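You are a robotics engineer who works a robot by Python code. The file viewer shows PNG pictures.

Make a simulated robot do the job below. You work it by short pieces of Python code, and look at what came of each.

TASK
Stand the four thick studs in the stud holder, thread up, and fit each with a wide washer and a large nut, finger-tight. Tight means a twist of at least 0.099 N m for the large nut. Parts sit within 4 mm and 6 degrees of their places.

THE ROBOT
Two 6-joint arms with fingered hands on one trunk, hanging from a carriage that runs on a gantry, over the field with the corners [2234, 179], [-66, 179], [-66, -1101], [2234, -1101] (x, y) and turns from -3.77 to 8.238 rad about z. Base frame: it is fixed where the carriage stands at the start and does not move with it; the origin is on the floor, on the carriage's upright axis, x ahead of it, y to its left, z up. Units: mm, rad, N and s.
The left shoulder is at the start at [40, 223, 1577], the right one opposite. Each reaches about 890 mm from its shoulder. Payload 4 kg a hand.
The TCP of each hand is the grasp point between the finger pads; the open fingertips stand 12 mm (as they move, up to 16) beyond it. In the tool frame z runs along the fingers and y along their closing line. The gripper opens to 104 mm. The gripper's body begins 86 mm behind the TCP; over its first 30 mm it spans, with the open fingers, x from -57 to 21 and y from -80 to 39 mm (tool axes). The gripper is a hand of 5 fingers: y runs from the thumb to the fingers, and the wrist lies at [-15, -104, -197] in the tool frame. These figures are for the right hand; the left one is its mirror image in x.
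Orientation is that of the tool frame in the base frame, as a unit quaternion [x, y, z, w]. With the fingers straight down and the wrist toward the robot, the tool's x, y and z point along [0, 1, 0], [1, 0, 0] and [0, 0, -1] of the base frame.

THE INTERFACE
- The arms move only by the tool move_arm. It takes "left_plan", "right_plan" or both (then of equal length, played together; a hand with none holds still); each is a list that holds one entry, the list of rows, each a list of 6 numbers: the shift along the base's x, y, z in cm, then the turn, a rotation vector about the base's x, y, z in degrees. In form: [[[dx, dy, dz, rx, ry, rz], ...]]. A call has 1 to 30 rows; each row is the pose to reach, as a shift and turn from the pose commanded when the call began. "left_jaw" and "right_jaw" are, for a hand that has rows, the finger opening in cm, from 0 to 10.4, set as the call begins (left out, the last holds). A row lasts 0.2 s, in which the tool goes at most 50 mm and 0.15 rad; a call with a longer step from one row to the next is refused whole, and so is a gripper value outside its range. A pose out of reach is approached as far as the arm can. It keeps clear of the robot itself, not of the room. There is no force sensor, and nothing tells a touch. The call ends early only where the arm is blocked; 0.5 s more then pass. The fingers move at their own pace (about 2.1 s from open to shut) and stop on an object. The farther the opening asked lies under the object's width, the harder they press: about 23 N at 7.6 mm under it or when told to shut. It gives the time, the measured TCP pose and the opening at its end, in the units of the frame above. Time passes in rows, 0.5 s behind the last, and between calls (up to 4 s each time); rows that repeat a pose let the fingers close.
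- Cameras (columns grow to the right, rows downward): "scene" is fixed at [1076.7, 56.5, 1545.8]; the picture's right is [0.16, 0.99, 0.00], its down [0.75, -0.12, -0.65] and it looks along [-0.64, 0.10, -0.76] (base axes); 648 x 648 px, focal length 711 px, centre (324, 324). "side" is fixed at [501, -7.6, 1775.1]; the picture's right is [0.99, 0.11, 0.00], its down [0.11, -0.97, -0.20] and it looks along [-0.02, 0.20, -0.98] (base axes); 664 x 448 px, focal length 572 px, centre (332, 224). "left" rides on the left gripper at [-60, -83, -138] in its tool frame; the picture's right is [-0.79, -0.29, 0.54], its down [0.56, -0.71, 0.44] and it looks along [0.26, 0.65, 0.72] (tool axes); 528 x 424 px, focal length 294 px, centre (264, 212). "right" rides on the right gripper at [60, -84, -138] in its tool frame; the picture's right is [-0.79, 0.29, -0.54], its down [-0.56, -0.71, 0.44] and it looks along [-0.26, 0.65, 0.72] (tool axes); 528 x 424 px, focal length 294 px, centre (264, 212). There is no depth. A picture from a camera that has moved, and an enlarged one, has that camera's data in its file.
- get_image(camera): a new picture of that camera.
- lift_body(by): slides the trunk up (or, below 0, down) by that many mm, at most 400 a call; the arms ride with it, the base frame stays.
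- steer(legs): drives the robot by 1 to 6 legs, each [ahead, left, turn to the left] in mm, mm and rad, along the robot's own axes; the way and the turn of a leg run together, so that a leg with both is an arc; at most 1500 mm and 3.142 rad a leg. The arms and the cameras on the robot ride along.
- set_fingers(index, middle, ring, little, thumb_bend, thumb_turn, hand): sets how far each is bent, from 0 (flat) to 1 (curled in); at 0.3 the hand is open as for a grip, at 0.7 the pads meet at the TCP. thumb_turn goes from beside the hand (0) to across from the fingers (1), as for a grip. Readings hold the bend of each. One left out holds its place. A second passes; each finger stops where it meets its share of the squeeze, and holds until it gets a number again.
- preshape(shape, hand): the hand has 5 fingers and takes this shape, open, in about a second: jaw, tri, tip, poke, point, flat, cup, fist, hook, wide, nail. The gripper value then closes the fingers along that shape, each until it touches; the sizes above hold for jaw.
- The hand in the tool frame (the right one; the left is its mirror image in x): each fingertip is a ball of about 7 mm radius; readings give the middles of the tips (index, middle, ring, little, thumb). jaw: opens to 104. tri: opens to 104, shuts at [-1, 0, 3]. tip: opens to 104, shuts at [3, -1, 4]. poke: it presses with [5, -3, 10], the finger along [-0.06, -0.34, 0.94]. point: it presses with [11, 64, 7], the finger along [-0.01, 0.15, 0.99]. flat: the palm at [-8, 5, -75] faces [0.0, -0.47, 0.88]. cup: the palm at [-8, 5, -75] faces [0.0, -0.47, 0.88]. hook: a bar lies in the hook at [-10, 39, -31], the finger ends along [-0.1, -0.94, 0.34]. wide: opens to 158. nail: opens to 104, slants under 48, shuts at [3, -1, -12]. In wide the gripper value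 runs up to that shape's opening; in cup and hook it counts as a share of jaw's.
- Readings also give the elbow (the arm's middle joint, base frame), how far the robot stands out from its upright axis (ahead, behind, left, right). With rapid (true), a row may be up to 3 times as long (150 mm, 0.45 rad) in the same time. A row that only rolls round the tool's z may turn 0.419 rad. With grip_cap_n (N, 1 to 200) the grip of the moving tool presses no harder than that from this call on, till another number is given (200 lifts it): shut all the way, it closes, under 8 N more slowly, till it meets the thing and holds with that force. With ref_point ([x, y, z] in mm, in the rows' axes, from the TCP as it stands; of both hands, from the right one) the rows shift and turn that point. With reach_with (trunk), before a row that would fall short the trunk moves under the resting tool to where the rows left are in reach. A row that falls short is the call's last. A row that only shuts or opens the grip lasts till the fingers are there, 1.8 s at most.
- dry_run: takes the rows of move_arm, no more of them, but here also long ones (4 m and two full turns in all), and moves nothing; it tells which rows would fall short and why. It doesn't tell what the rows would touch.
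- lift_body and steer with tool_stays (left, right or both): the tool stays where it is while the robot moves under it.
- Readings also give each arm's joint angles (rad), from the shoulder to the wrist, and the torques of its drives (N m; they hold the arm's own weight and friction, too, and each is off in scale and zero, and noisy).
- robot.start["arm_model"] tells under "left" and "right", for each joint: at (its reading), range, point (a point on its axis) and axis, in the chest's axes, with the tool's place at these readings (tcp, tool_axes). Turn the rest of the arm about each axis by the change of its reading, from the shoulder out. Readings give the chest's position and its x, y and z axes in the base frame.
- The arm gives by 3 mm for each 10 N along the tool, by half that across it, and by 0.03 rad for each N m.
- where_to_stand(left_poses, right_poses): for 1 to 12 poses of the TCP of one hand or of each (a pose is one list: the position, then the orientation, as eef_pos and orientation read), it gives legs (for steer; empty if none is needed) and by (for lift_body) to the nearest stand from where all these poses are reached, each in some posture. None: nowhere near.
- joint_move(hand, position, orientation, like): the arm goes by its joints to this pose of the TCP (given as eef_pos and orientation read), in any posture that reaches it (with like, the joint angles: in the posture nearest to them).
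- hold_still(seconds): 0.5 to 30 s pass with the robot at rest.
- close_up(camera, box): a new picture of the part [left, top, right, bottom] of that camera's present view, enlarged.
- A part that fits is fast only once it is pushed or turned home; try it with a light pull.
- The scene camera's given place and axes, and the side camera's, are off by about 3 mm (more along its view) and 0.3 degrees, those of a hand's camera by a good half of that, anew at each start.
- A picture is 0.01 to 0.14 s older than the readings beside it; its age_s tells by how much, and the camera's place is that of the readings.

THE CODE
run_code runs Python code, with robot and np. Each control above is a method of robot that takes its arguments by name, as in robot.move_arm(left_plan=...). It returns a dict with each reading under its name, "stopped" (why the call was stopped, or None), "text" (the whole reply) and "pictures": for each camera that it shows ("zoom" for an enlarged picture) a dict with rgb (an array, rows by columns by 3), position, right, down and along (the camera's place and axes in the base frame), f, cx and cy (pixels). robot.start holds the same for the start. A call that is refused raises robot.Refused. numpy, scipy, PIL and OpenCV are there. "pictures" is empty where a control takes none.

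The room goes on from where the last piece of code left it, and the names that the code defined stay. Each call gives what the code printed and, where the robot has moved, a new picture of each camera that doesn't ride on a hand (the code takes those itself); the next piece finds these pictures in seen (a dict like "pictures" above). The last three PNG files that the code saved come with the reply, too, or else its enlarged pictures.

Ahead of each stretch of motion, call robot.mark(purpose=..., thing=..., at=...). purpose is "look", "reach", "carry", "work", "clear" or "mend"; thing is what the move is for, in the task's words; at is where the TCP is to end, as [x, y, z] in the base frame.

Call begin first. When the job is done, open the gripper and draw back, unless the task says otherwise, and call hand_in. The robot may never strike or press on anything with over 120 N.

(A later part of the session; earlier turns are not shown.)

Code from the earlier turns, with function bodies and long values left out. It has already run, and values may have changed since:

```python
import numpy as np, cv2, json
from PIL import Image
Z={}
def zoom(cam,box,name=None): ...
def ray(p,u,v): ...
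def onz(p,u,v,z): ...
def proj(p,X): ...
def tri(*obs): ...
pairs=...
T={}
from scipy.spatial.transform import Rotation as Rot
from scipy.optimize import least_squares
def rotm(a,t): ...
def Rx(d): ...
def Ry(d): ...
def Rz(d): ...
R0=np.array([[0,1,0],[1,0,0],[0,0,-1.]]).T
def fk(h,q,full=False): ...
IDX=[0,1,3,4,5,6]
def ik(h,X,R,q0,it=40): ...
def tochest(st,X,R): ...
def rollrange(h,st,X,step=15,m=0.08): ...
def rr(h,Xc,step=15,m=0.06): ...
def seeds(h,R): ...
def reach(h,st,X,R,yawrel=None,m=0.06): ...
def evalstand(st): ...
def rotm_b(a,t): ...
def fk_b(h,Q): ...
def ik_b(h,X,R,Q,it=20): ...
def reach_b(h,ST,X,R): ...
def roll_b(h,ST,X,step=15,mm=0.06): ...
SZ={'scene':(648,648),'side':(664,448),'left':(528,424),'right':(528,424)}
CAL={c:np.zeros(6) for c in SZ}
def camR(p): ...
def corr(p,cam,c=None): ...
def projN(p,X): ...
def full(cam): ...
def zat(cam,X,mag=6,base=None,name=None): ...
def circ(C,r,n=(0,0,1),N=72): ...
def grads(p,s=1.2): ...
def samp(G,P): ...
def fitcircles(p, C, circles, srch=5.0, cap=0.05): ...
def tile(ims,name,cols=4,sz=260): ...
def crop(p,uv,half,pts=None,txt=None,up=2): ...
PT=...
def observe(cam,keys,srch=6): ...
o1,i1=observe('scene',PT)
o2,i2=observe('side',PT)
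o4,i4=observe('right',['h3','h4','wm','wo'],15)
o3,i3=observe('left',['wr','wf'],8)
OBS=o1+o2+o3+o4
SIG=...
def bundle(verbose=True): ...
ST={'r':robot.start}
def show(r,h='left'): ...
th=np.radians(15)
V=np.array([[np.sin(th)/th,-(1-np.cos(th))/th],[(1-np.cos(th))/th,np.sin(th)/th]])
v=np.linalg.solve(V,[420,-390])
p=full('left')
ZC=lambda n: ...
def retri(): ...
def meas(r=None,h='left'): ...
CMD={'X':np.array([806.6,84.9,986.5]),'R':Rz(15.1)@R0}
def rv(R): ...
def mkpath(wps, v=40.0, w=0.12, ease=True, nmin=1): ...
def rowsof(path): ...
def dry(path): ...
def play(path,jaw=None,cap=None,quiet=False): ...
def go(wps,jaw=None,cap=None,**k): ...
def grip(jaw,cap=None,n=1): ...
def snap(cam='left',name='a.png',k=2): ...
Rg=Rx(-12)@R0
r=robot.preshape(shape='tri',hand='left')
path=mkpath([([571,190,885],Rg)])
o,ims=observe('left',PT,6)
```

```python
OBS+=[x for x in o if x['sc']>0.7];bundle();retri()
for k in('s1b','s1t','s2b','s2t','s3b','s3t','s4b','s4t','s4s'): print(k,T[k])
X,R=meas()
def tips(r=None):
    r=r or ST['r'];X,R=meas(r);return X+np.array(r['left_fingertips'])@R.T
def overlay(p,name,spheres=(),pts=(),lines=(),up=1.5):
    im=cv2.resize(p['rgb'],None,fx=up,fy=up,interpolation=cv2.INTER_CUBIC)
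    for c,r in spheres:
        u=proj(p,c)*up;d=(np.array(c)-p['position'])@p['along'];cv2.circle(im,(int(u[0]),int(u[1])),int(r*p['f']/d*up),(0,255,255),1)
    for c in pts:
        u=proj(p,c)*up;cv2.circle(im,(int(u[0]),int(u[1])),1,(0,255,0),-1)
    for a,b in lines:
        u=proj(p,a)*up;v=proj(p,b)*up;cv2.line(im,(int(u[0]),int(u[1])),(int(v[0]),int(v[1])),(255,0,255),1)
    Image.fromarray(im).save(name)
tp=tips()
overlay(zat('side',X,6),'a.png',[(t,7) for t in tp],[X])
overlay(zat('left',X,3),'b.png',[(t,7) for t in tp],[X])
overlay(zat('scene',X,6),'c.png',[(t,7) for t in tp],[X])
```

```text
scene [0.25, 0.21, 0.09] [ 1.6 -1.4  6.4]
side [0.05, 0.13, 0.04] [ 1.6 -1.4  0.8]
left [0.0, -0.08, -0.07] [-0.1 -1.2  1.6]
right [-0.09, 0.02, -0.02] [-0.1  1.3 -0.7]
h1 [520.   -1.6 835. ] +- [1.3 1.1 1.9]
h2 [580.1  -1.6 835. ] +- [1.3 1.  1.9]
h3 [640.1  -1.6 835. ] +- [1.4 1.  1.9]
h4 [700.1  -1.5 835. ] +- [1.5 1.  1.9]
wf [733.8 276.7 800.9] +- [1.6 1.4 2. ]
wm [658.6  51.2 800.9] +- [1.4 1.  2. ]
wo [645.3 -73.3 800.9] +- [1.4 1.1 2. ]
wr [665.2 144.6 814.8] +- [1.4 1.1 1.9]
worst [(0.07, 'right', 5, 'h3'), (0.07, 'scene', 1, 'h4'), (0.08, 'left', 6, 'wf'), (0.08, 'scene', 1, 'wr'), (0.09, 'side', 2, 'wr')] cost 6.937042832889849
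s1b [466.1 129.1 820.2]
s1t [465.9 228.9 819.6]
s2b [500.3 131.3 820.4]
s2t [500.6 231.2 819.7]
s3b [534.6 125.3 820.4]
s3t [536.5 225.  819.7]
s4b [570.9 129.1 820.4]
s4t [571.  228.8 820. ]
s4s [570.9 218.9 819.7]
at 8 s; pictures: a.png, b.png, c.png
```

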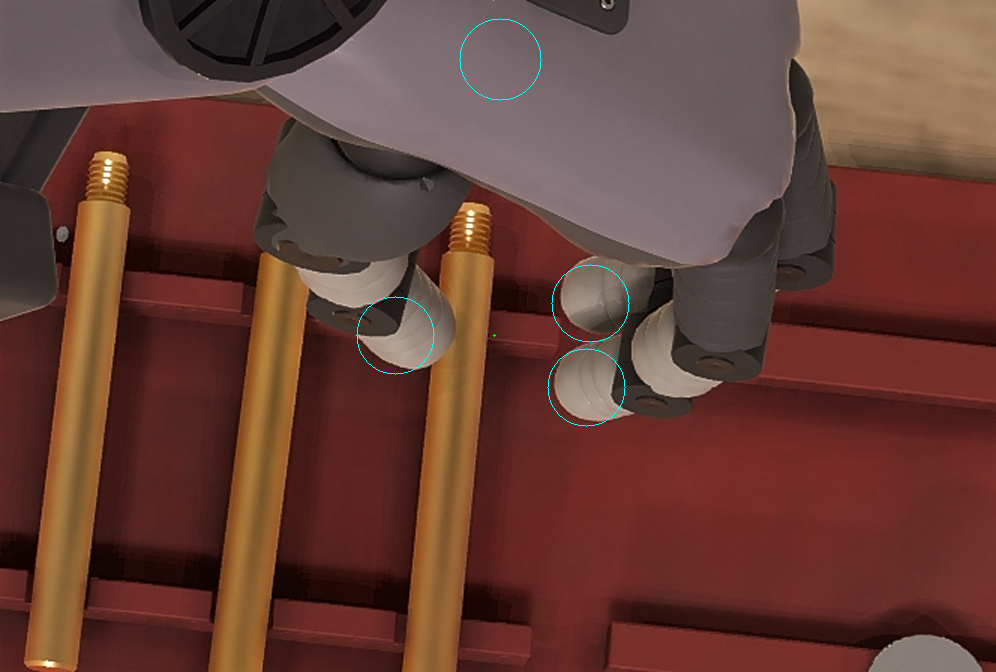

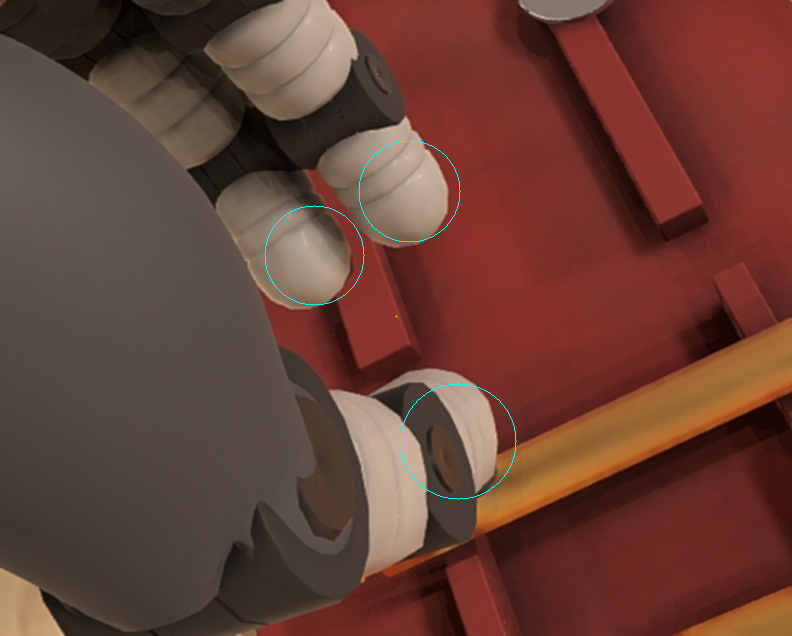

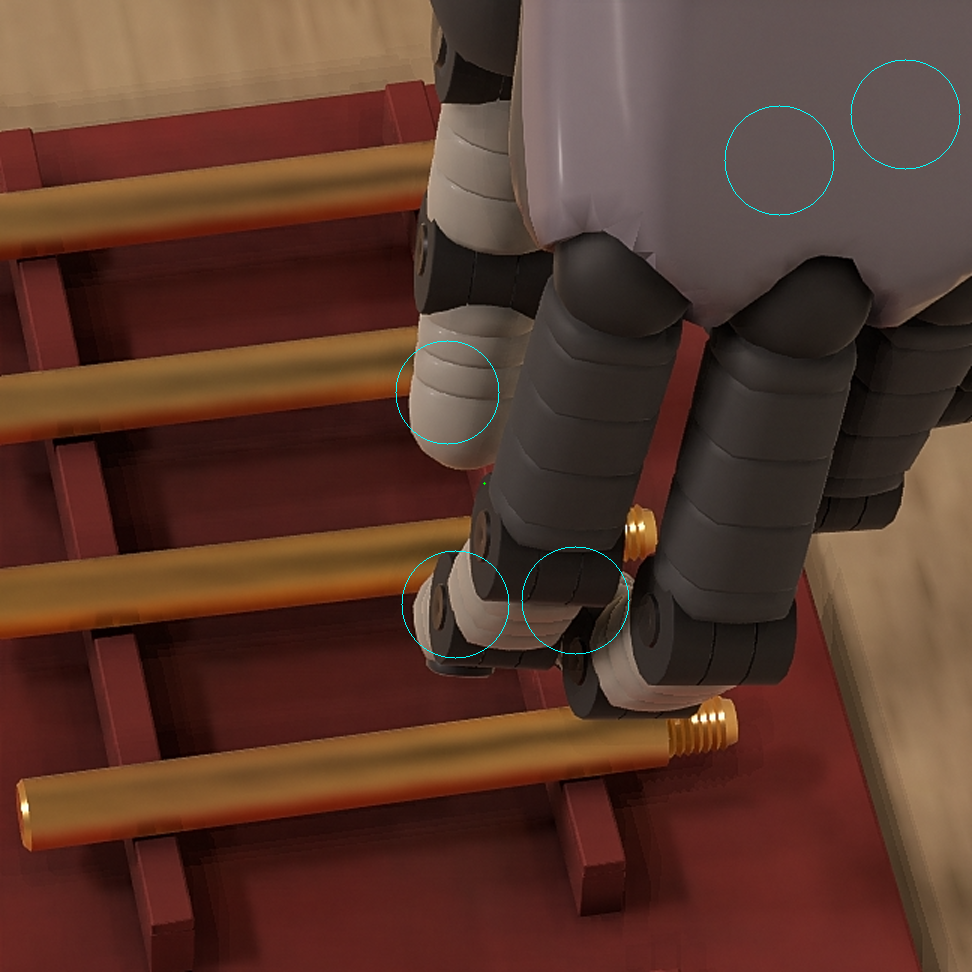

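```python
r=robot.get_image(camera='left');print(r['text'][:900]);print(list(r.keys()))
STAND=np.array([[417,-385.6,0.264,1462.6]])
for a in(0,5,10):
    Rg=Rx(-a)@R0
    print(a,[round(float(reach_b('left',STAND,(x,184,823),Rg)[0][0]),2) for x in(466,571)])
    for y in(-30,-15,0,15,30):
        print('   ',y,[(round(float(m[0]),2),np.round(q[0][IDX],2).tolist()) for m,q in[reach_b('left',STAND,(x,-2,z),Rz(y)@Rx(90)@Rg) for x,z in((520,860),(700,860))]])
print(tri((ZC('s_studs'),203,567),(ZC('d_studs'),529,362))[0],tri((ZC('s_studs'),229,564),(ZC('d_studs'),530,346))[0],tri((ZC('s_studs'),463,532),(ZC('d_studs'),546,176))[0],tri((ZC('s_studs'),488,528),(ZC('d_studs'),547,160))[0])
```

```text
taken
['stopped', 'text', 'taken', 'pictures']
0 [0.15, 0.34]
    -30 [(0.01, [-0.6, 0.22, 1.03, -2.85, -1.12, 1.63]), (-0.05, [-0.28, 0.13, 0.99, -2.91, -0.86, 1.55])]
    -15 [(0.23, [-0.57, 0.11, 1.01, -2.63, -1.14, 1.45]), (0.22, [-0.22, 0.02, 0.88, -2.64, -0.96, 1.29])]
    0 [(0.41, [-0.51, 0.01, 0.97, -2.42, -1.21, 1.28]), (0.33, [-0.1, -0.08, 0.71, -2.41, -1.14, 1.12])]
    15 [(0.33, [-0.41, -0.08, 0.9, -2.21, -1.32, 1.14]), (0.26, [0.08, -0.14, 0.43, -2.19, -1.38, 1.07])]
    30 [(0.27, [-0.28, -0.13, 0.79, -2.0, -1.47, 1.06]), (-1.0, [0.38, -0.18, -0.05, -1.93, -1.63, 1.19])]
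5 [0.28, 0.42]
    -30 [(0.04, [-0.65, 0.24, 1.14, -2.83, -1.0, 1.67]), (-0.02, [-0.33, 0.14, 1.1, -2.88, -0.73, 1.58])]
    -15 [(0.26, [-0.62, 0.12, 1.12, -2.6, -1.02, 1.46]), (0.27, [-0.27, 0.02, 0.99, -2.59, -0.84, 1.29])]
    0 [(0.41, [-0.56, 0.01, 1.07, -2.38, -1.1, 1.28]), (0.32, [-0.16, -0.08, 0.84, -2.36, -1.03, 1.1])]
    15 [(0.32, [-0.46, -0.08, 1.01, -2.17, -1.22, 1.14]), (0.25, [0.0, -0.15, 0.62, -2.15, -1.26, 1.02])]
    30 [(0.26, [-0.34, -0.14, 0.92, -1.97, -1.38, 1.04]), (0.18, [0.27, -0.19, 0.21, -1.92, -1.51, 1.11])]
10 [0.41, 0.51]
    -30 [(0.06, [-0.7, 0.26, 1.23, -2.8, -0.88, 1.7]), (0.01, [-0.36, 0.15, 1.19, -2.85, -0.6, 1.61])]
    -15 [(0.3, [-0.67, 0.13, 1.21, -2.56, -0.91, 1.48]), (0.33, [-0.31, 0.02, 1.09, -2.53, -0.73, 1.28])]
    0 [(0.41, [-0.6, 0.01, 1.17, -2.33, -1.0, 1.28]), (0.32, [-0.2, -0.08, 0.95, -2.29, -0.92, 1.07])]
    15 [(0.32, [-0.51, -0.08, 1.11, -2.13, -1.13, 1.13]), (0.24, [-0.06, -0.16, 0.76, -2.09, -1.15, 0.99])]
    30 [(0.26, [-0.39, -0.15, 1.03, -1.93, -1.3, 1.03]), (0.2, [0.14, -0.2, 0.49, -1.89, -1.4, 1.01])]
[589.8 143.7 817. ] [589.7 149.3 816.5] [589.9 203.6 817. ] [589.7 209.2 817. ]
at 8 s; pictures: none, as the robot has not moved
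```

```python
st=STAND[0]
def ikw(X,R,q0): return ik('left',*tochest(st,X,R),q0,60)
def fkw(q):
    x,r=fk('left',q);Rc=Rz(np.degrees(st[2]));return Rc@x+[st[0],st[1],st[3]],Rc@r
qn=np.array(ST['r']['left_joint angles']);print('model vs reading',fkw(qn)[0]-meas()[0])
np.set_printoptions(precision=2)
for a in(6,12):
  Rg=Rx(-a)@R0
  for x in(571,466):
    print('grasp',a,x,ikw((x,184,823),Rg,qn)[:2],'lifted',ikw((x,184,890),Rg,qn)[:2])
  for y in(-30,-15,0,15,30):
    for x in(520,700):
        q,e,m=ikw((x,-2,860),Rz(y)@Rx(90)@Rg,[-0.4,0.1,0,1.1,0.76,1.1,-1.86]);q2,e2,m2=ikw((x,-2,910),Rz(y)@Rx(90)@Rg,q);print(a,y,x,q,round(e,1),round(m.min(),2),q2)
```

```text
model vs reading [0.8 0.4 0.6]
grasp 6 571 (array([-0.36,  0.76,  0.  ,  1.36,  1.46, -0.58, -0.85]), np.float64(0.007152965034712816)) lifted (array([-0.57,  0.97,  0.  ,  1.64,  1.41, -0.45, -0.54]), np.float64(0.002789275001597936))
grasp 6 466 (array([-0.63,  0.92,  0.  ,  1.36,  2.03, -0.45, -1.27]), np.float64(0.0003619217995407201)) lifted (array([-0.9 ,  1.25,  0.  ,  1.53,  2.67, -0.28, -1.57]), np.float64(0.008025714299428761))
6 -30 520 [-0.67 -0.01  0.    1.27  0.16  0.9  -1.61] 0.0 0.39 [-0.81 -0.01  0.    1.54  0.18  0.76 -1.64]
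6 -30 700 [-0.35 -0.1   0.    1.22  0.18  0.63 -1.75] 0.0 0.3 [-0.45 -0.12  0.    1.5   0.2   0.46 -1.8 ]
6 -15 520 [-0.65 -0.11  0.    1.36  0.45  0.86 -1.88] 0.0 0.29 [-0.78 -0.13  0.    1.63  0.48  0.72 -1.95]
6 -15 700 [-0.3  -0.19  0.    1.27  0.58  0.67 -2.15] 0.0 0.21 [-0.41 -0.22  0.    1.57  0.71  0.5  -2.33]
6 0 520 [-0.59 -0.19  0.    1.41  0.74  0.91 -2.15] 0.0 0.22 [-0.72 -0.22  0.    1.68  0.78  0.78 -2.26]
6 0 700 [-0.2  -0.24  0.    1.22  0.87  0.85 -2.41] 0.0 0.16 [-0.32 -0.28  0.    1.52  0.98  0.71 -2.61]
6 15 520 [-0.51 -0.23  0.    1.41  0.99  1.05 -2.36] 0.0 0.17 [-0.62 -0.27  0.    1.68  1.02  0.94 -2.49]
6 15 700 [-0.06 -0.27  0.    1.08  1.06  1.09 -2.52] 0.0 0.13 [-0.19 -0.31  0.    1.41  1.11  0.98 -2.72]
6 30 520 [-0.39 -0.24  0.    1.37  1.19  1.25 -2.49] 0.0 0.16 [-0.5  -0.29  0.    1.64  1.19  1.16 -2.64]
6 30 700 [ 0.14 -0.26  0.    0.84  1.23  1.37 -2.52] 0.0 0.14 [-0.02 -0.31  0.    1.23  1.23  1.28 -2.75]
grasp 12 571 (array([-0.29,  0.78,  0.  ,  1.25,  1.64, -0.7 , -0.96]), np.float64(0.009247583064153225)) lifted (array([-0.51,  0.99,  0.  ,  1.55,  1.68, -0.55, -0.72]), np.float64(0.0008761502012969613))
grasp 12 466 (array([-0.55,  0.91,  0.  ,  1.24,  2.11, -0.62, -1.31]), np.float64(0.00023294727329154145)) lifted (array([-0.83,  1.21,  0.  ,  1.46,  2.56, -0.44, -1.44]), np.float64(0.032070186124180236))
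12 -30 520 [-0.73 -0.    0.    1.39  0.18  0.75 -1.56] 0.0 0.4 [-0.85 -0.    0.    1.65  0.22  0.62 -1.6 ]
12 -30 700 [-0.39 -0.1   0.    1.35  0.23  0.46 -1.73] 0.0 0.3 [-0.48 -0.12  0.    1.62  0.31  0.29 -1.84]
12 -15 520 [-0.7  -0.11  0.    1.49  0.52  0.71 -1.88] 0.0 0.3 [-0.82 -0.12  0.    1.75  0.59  0.58 -1.99]
12 -15 700 [-0.35 -0.18  0.    1.42  0.77  0.51 -2.26] 0.0 0.22 [-0.45 -0.18  0.    1.71  1.07  0.38 -2.59]
12 0 520 [-0.65 -0.18  0.    1.54  0.85  0.78 -2.19] 0.0 0.22 [-0.76 -0.2   0.    1.8   0.94  0.67 -2.34]
12 0 700 [-0.26 -0.23  0.    1.37  1.04  0.72 -2.52] 0.0 0.17 [-0.36 -0.26  0.    1.65  1.21  0.62 -2.76]
12 15 520 [-0.56 -0.22  0.    1.54  1.1   0.94 -2.4 ] 0.0 0.18 [-0.67 -0.26  0.    1.79  1.16  0.85 -2.56]
12 15 700 [-0.12 -0.27  0.    1.24  1.19  0.99 -2.6 ] 0.0 0.14 [-0.23 -0.3   0.    1.53  1.27  0.91 -2.8 ]
12 30 520 [-0.44 -0.24  0.    1.5   1.29  1.16 -2.53] 0.0 0.17 [-0.55 -0.28  0.    1.75  1.31  1.09 -2.68]
12 30 700 [ 0.05 -0.27  0.    1.05  1.32  1.27 -2.59] 0.0 0.14 [-0.07 -0.31  0.    1.37  1.33  1.21 -2.8 ]
at 8 s; pictures: none, as the robot has not moved
```

```python
np.set_printoptions(precision=1)
def sync(k=0.5):
    X,R=meas();CMD['X']=CMD['X']+k*(X-CMD['X']);CMD['R']=Rot.from_rotvec(k*rv(R@CMD['R'].T)).as_matrix()@CMD['R']
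sync(0.6)
Rg=Rx(-8)@R0
go([([571,185,845],Rg),([571,184,823],Rg)],jaw=18,v=22);print(ST['r']['left_fingertips'])
X,R=meas();tp=tips()
overlay(zat('side',X,6),'a.png',[(t,7) for t in tp],[X])
overlay(zat('left',X,3),'b.png',[(t,7) for t in tp],[X],[(T['s4b'],T['s4t'])])
```

```text
t 9.7 pos [569.7 183.9 823.3] err [-1.3 -0.1  0.3] rot err [-0.03, -0.08, 0.01] w 19.3 J [-0.346, 0.771, 0.0, 1.33, 1.539, -0.618, -0.89] chest z 1462.6
[[-6.7, 15.7, 3.5], [9.5, 16.5, 3.2], [25.6, -7.6, -54.6], [42.0, -10.0, -61.8], [0.1, -16.7, 3.1]]
at 10 s; pictures: scene, side, a.png, b.png
```

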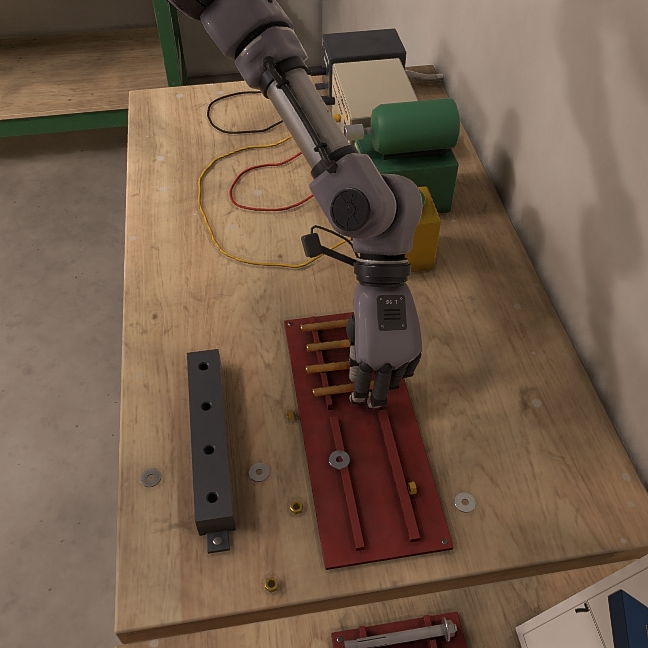

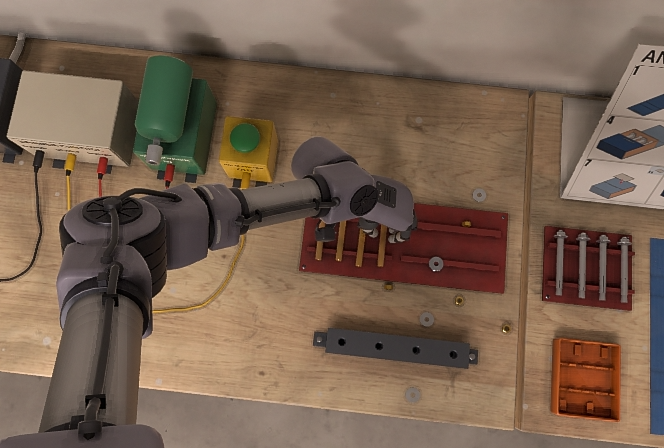

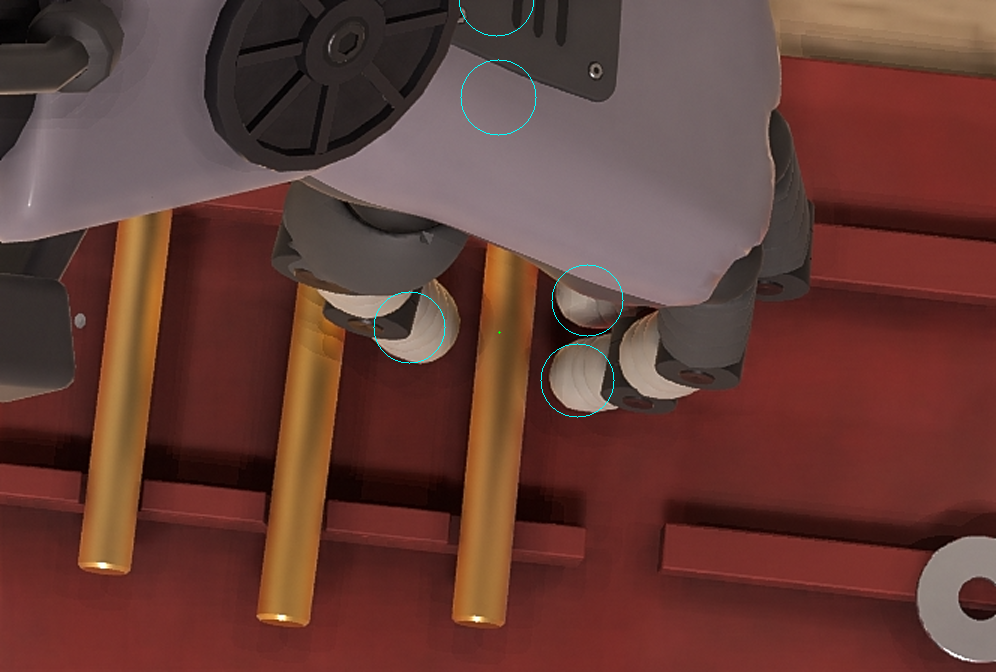

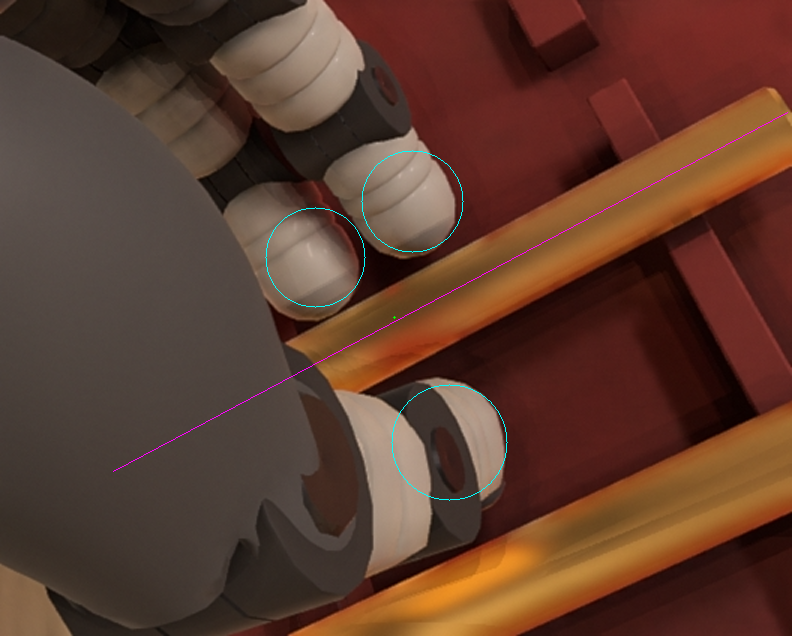

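```python
grip(0,cap=18);print(ST['r']['left_fingertips'])
robot.mark(purpose='carry',thing='thick stud',at=[520,-2,862])
go([([571,184,843],Rg),([575,170,890],Rg)],v=25);print(ST['r']['left_fingertips'])
X,R=meas();tp=tips()
overlay(zat('side',X,5),'a.png',[(t,7) for t in tp],[X])
overlay(zat('left',X+[0,-15,0],2),'b.png',[(t,7) for t in tp],[X])
overlay(zat('scene',X,5),'c.png',[(t,7) for t in tp],[X])
```

```text
t 10.8 pos [569.2 183.9 823.3] err [-1.8 -0.1  0.3] rot err [-0.11, 0.0, 0.0] w 8.1 J [-0.347, 0.773, 0.0, 1.332, 1.539, -0.618, -0.888] chest z 1462.6
[[-5.9, 10.1, 4.0], [10.0, 10.9, 2.9], [25.8, -7.5, -57.6], [41.7, -9.8, -65.0], [-0.7, -10.1, 1.5]]
t 12.2 pos [572.4 170.2 889.8] err [-2.6  0.2 -0.2] rot err [-0.03, -0.08, 0.01] w 6.6 J [-0.569, 0.956, 0.0, 1.649, 1.429, -0.476, -0.532] chest z 1462.6
[[-5.9, 10.1, 4.0], [10.0, 8.5, 2.5], [27.4, -4.2, -66.1], [43.4, -6.3, -69.8], [-0.7, -10.1, 1.5]]
at 12 s; pictures: scene, side, a.png, b.png, c.png
```

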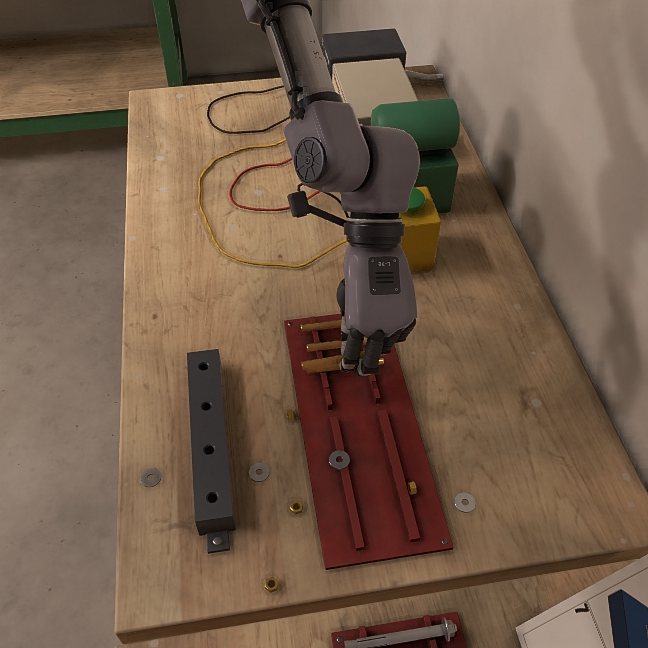

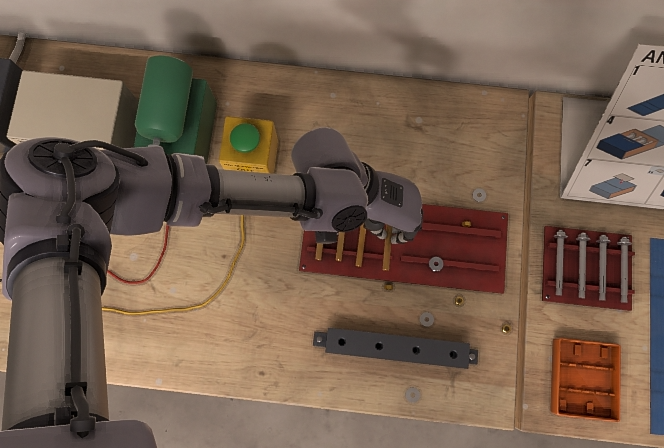

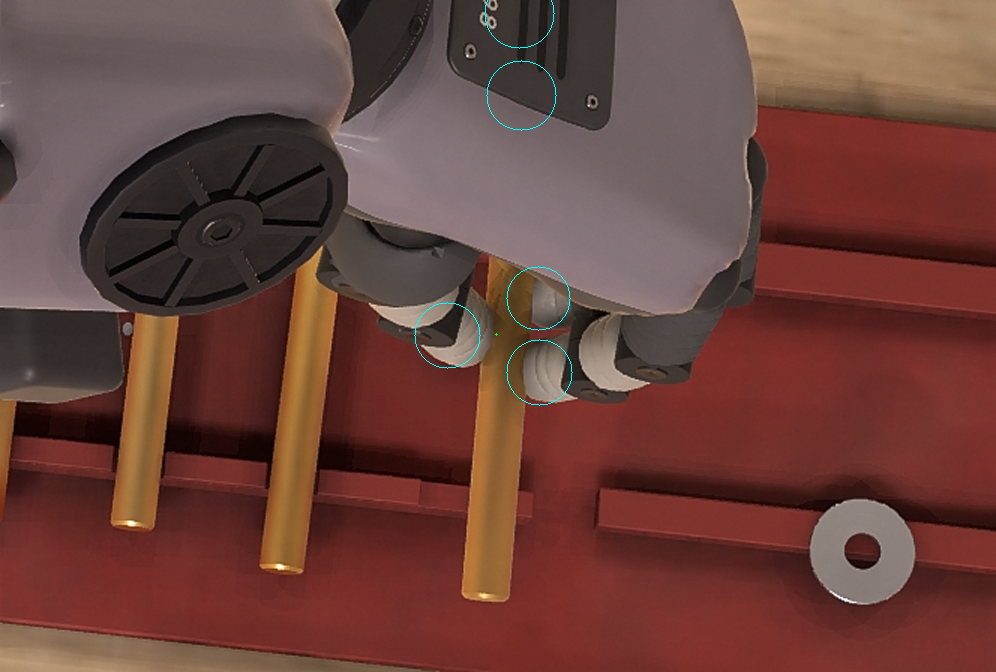

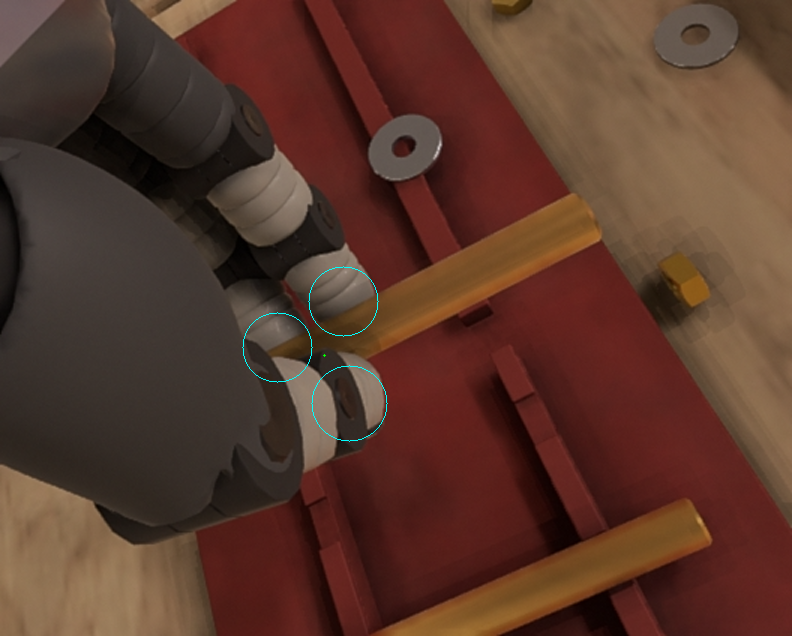

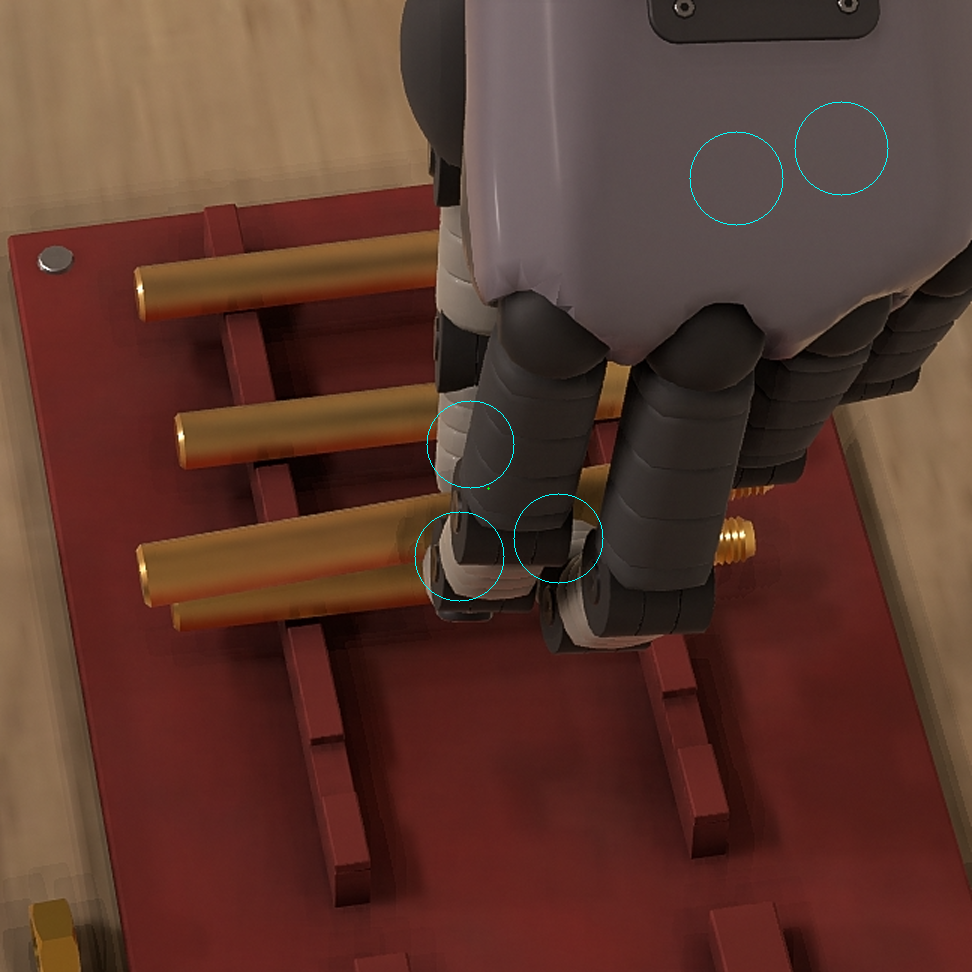

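```python
sync(0.7)
def jpath(Xe,Re,qe0,bump=0.,w=0.125,v=42.):
    qs,_,_=ikw(CMD['X'],CMD['R'],ST['r']['left_joint angles']);qe,e,m=ikw(Xe,Re,qe0);assert e<1
    ss=np.linspace(0,1,101);P=[fkw(qs+s*(qe-qs)) for s in ss]
    P=[(x+[0,0,bump*np.sin(np.pi*s)],R) for (x,R),s in zip(P,ss)]
    P[-1]=(np.array(Xe,float),Re)
    return mkpath(P[1:],v=v,w=w),qs,qe
Ri=Rx(90)@Rg
path,qs,qe=jpath([520,-4,908],Ri,[-0.7,-0.2,0,1.7,0.8,0.75,-2.26])
np.set_printoptions(precision=2);print(qs,qe);np.set_printoptions(precision=1)
for x,R in path: print(x,R[:,2]*100,'cam',x+R@[-60,-83,-138],'bottom',x+R@Rg.T@[0,-55,0])
dry(path)
```

```text
[-0.58  0.96  0.    1.65  1.43 -0.47 -0.53] [-0.73 -0.22  0.    1.71  0.81  0.75 -2.27]
[574.8 163.3 881. ] [  4.5  -9.9 -99.4] cam [ 484.2  119.  1020.1] bottom [573.7 108.4 878.7]
[577.6 150.9 866.8] [ 12.2  -1.9 -99.2] cam [474.9  98.5 994.2] bottom [575.2  96.4 859.8]
[580.  138.6 855.3] [ 19.4   6.9 -97.9] cam [467.3  77.3 969.7] bottom [577.1  85.  843.2]
[581.7 126.5 846.6] [ 25.7  16.3 -95.3] cam [461.3  56.  947. ] bottom [579.1  74.5 829. ]
[582.5 114.8 840.7] [ 30.8  26.1 -91.5] cam [456.8  34.7 926.4] bottom [580.9  64.9 817.6]
[582.2 103.4 837.5] [ 34.5  36.2 -86.6] cam [453.7  13.9 908.3] bottom [582.   56.4 809. ]
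[580.6  92.3 837. ] [ 36.6  46.2 -80.8] cam [451.5  -6.4 892.9] bottom [582.1  48.9 803.3]
[577.6  81.5 838.8] [ 37.   56.  -74.1] cam [449.9 -25.8 880.2] bottom [580.8  42.2 800.4]
[573.3  70.8 842.9] [ 35.7  65.3 -66.8] cam [448.8 -44.4 870.4] bottom [578.   36.3 800.3]
[567.6  60.1 849. ] [ 32.9  73.7 -59.1] cam [447.7 -62.2 863.3] bottom [573.4  30.8 802.8]
[560.7  49.2 856.8] [ 28.7  81.1 -51. ] cam [446.5 -79.2 859. ] bottom [567.1  25.5 807.6]
[552.7  38.1 866.2] [ 23.4  87.4 -42.7] cam [445.  -95.5 857.1] bottom [559.   20.  814.7]
[543.9  26.5 877. ] [ 17.2  92.3 -34.3] cam [ 443.1 -111.3  857.7] bottom [549.3  14.  823.7]
[534.4  14.5 888.9] [ 10.4  96.  -25.9] cam [ 440.9 -126.8  860.4] bottom [538.1   7.4 834.5]
[524.5   1.9 901.9] [  3.3  98.4 -17.6] cam [ 438.3 -142.1  865.1] bottom [525.8  -0.2 846.9]
[520.  -4. 908.] [ -0.   99.  -13.9] cam [ 437.  -149.   867.8] bottom [520.  -4. 853.]
DRY left hand would fall short: row 15, 16 (row 15: the arm would meet the robot's body; short by 9.0 mm and 0.052 rad; another posture of the arm reaches the last pose; with reach_with the robot looks for a place from which the rows are in reach)
left fingertips at the last pose, as now bent (base frame): [[531.0, -1.0, 902.0], [530.0, 1.0, 918.0], [517.0, -65.0, 944.0], [514.0, -67.0, 960.0], [511.0, -2.0, 908.0]]
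at 12 s; pictures: scene, side
```

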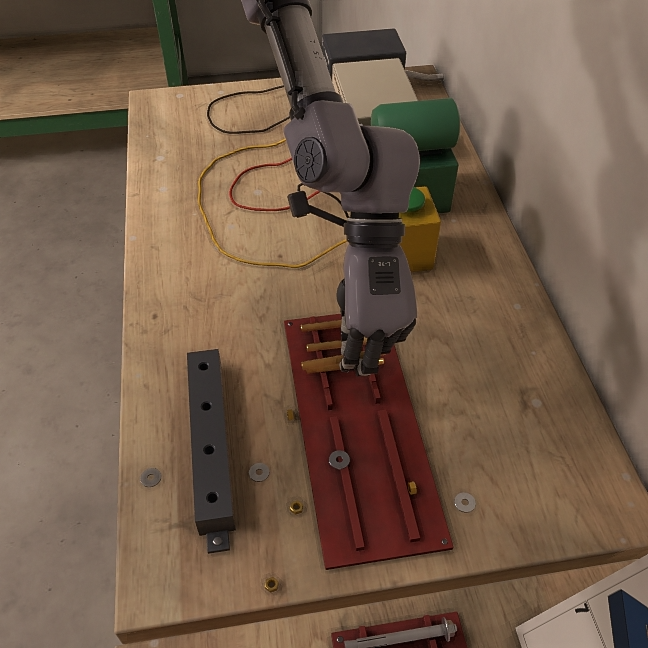

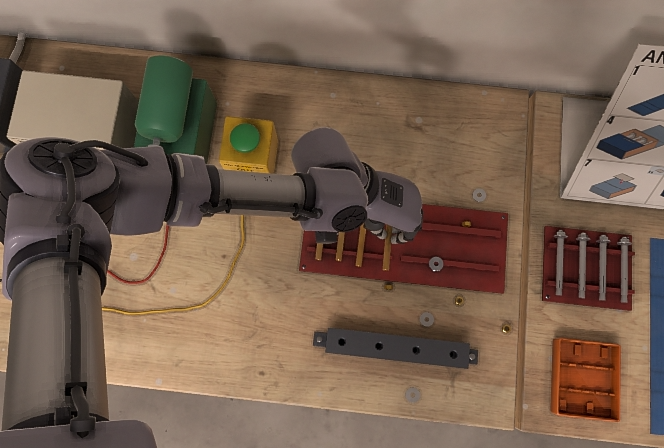

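```python
def jpath(Xe,Re,qe0,zb=25.,w=0.125,v=42.):
    # joint-space line, with extra elbow and shoulder bend so that the tool runs on a low arch
    qs,_,_=ikw(CMD['X'],CMD['R'],ST['r']['left_joint angles']);qe,e,m=ikw(Xe,Re,qe0);assert e<1
    Xe=np.array(Xe,float);P=[]
    for s in np.linspace(0,1,41)[1:]:
        q=qs+s*(qe-qs);Xt=CMD['X']+s*(Xe-CMD['X'])+[0,0,zb*np.sin(np.pi*s)]
        Xc=tochest(st,Xt,np.eye(3))[0]
        for _ in range(8):
            x,r,PP,A=fk('left',q,True);J=np.array([np.cross(A[i],x-PP[i]) for i in(0,1,3)]).T;q[[0,1,3]]+=np.linalg.solve(J,Xc-x)
        P.append(fkw(q))
    P[-1]=(Xe,Re)
    return mkpath(P,v=v,w=w),qs,qe
for x in(520,700):
  for y in(-8,-15,-22):
    Re=Rz(y)@Ri
    path,qs,qe=jpath([x,-4,908],Re,[-0.7,-0.2,0,1.7,0.6,0.75,-2.0]);print(x,y,np.round(qe,2).tolist(),len(path))
    dry(path+[(np.array([x,-2,880.]),Re),(np.array([x,-2,858.]),Re)])
X,R=meas();C=X+R@[-60,-83,-138]
for cam,nm in(('scene','a.png'),('side','b.png')):
    overlay(zat(cam,C,6),nm,[(C,2)],[],[(C,C+R@[-20,0,0]),(C,C+R@[0,-20,0]),(C,C+R@[0,0,-20])])
```

```text
520 -8 [-0.76, -0.18, 0.0, 1.69, 0.65, 0.7, -2.11] 19
DRY left hand would fall short: row 19 (row 19: the arm would meet the robot's body; short by 6.0 mm and 0.07 rad; another posture of the arm reaches the last pose; with reach_with the robot looks for a place from which the rows are in reach)
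left fingertips at the last pose, as now bent (base frame): [[531.0, 0.0, 852.0], [530.0, 1.0, 868.0], [508.0, -62.0, 894.0], [505.0, -63.0, 910.0], [511.0, 2.0, 858.0]]
520 -15 [-0.79, -0.13, 0.0, 1.66, 0.5, 0.68, -1.95] 18
DRY every row is in reach
left fingertips at the last pose, as now bent (base frame): [[531.0, -1.0, 852.0], [531.0, 0.0, 868.0], [501.0, -60.0, 894.0], [498.0, -61.0, 910.0], [512.0, 3.0, 858.0]]
520 -22 [-0.81, -0.08, 0.0, 1.62, 0.35, 0.69, -1.79] 18
DRY every row is in reach
left fingertips at the last pose, as now bent (base frame): [[531.0, -3.0, 852.0], [531.0, -1.0, 868.0], [494.0, -57.0, 894.0], [491.0, -58.0, 910.0], [512.0, 4.0, 858.0]]
700 -8 [-0.38, -0.24, 0.0, 1.59, 0.93, 0.56, -2.54] 18
DRY left hand would fall short: row 12, 17, 18, 19, 20 (row 12: the arm can't take that pose from this posture; short by 12.0 mm and 0.105 rad; another posture of the arm reaches the last pose; with reach_with the robot looks for a place from which the rows are in reach)
left fingertips at the last pose, as now bent (base frame): [[711.0, 0.0, 852.0], [710.0, 1.0, 868.0], [688.0, -62.0, 894.0], [685.0, -63.0, 910.0], [691.0, 2.0, 858.0]]
700 -15 [-0.42, -0.21, 0.0, 1.6, 0.78, 0.47, -2.38] 18
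DRY left hand would fall short: row 18, 19, 20 (row 18: the arm would meet the robot's body; short by 8.0 mm and 0.07 rad; another posture of the arm reaches the last pose; with reach_with the robot looks for a place from which the rows are in reach)
left fingertips at the last pose, as now bent (base frame): [[711.0, -1.0, 852.0], [711.0, 0.0, 868.0], [681.0, -60.0, 894.0], [678.0, -61.0, 910.0], [692.0, 3.0, 858.0]]
700 -22 [-0.44, -0.18, 0.0, 1.59, 0.55, 0.41, -2.14] 17
DRY every row is in reach
left fingertips at the last pose, as now bent (base frame): [[711.0, -3.0, 852.0], [711.0, -1.0, 868.0], [674.0, -57.0, 894.0], [671.0, -58.0, 910.0], [692.0, 4.0, 858.0]]
at 12 s; pictures: scene, side, a.png, b.png
```

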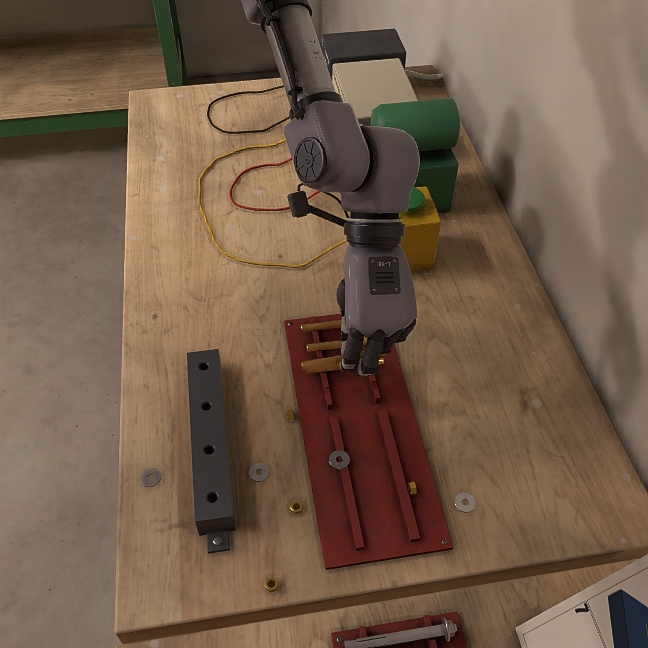

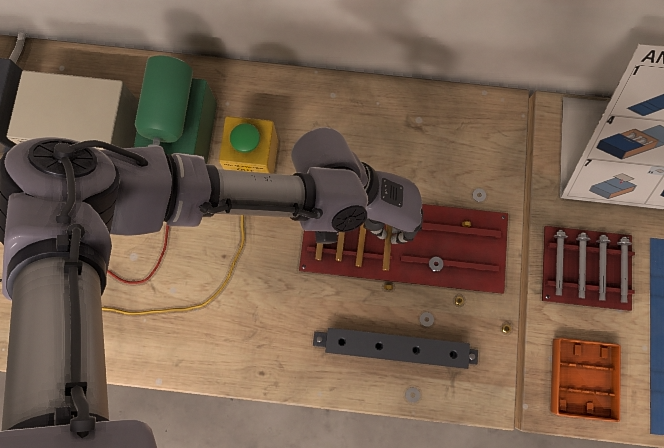

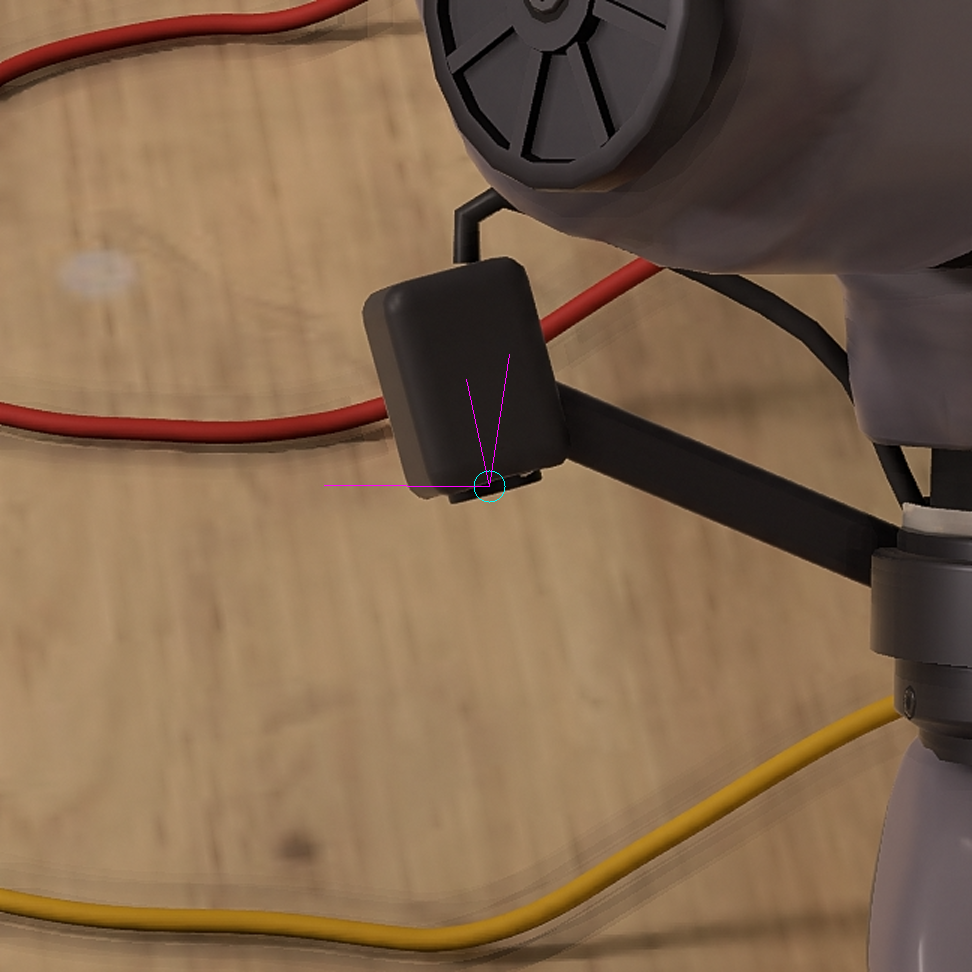

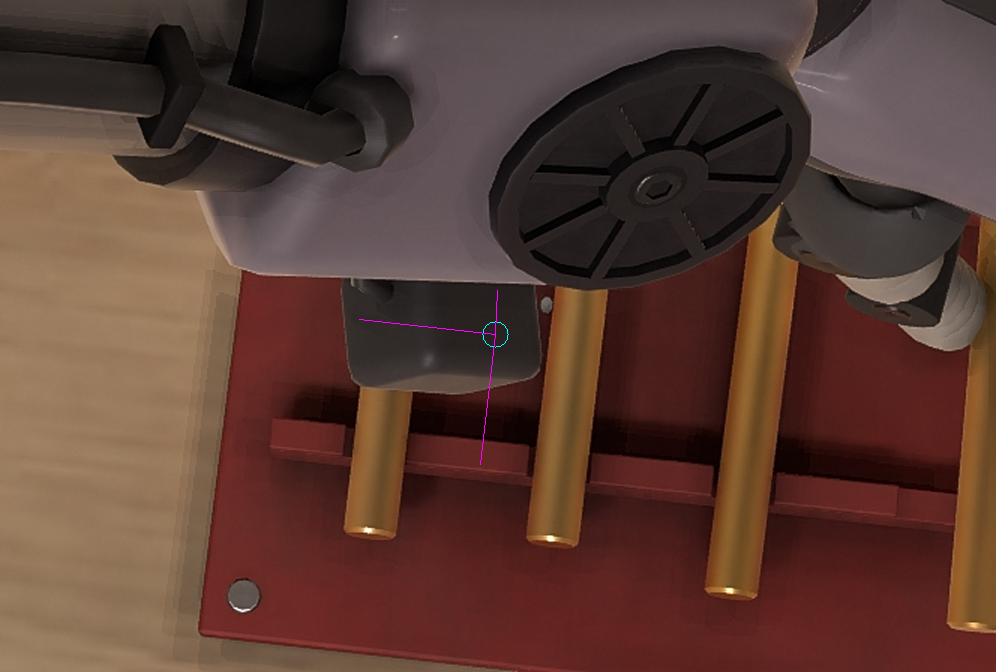

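```python
Re=Rz(-25)@Ri
robot.mark(purpose='carry',thing='thick stud',at=[700,-2,862])
path,qs,qe=jpath([700,-3,908],Re,[-0.5,-0.2,0,1.7,0.6,0.5,-2.0])
print(np.array([x+R@Rg.T@[0,-55,0] for x,R in path]).T)
r=robot.dry_run(left_plan=[rowsof(path)]);print(r['text'][:300])
if r['text'].startswith('every'):
    play(path);print(ST['r']['left_fingertips'])
    X,R=meas();snap(name='a.png')
    zat('scene',X-[0,0,25],4,name='b');zat('side',X,5,name='c')
```

```text
[[573.6 574.8 576.8 579.9 584.4 590.7 599.2 609.8 622.1 635.3 648.7 661.6 673.4 683.2 691.1 697.5 700. ]
 [111.1 104.   97.1  90.4  83.5  76.3  68.4  59.9  51.1  42.3  33.7  25.5  17.7  10.6   4.4  -0.9  -3. ]
 [890.1 890.3 890.4 890.3 889.9 889.2 888.  886.4 884.3 881.8 878.7 874.9 870.1 864.7 859.4 854.8 853. ]]
every row is in reach
left fingertips at the last pose, as now bent (base frame): [[711.0, -4.0, 902.0], [711.0, -3.0, 918.0], [671.0, -57.0, 944.0], [668.0, -57.0, 960.0], [693.0, 3.0, 908.0]]
t 16.2 pos [702.7  -3.2 907.6] err [ 2.7 -0.2 -0.4] rot err [-0.19, -0.13, 0.19] w 0.0 J [-0.447, -0.162, 0.0, 1.571, 0.436, 0.396, -2.019] chest z 1461.5
[[-6.4, 4.6, 3.8], [10.2, 1.9, 4.3], [27.0, -5.6, -64.2], [42.9, -8.8, -68.0], [-0.8, -2.0, 2.3]]
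at 16 s; pictures: scene, side, a.png, b.png, c.png
```

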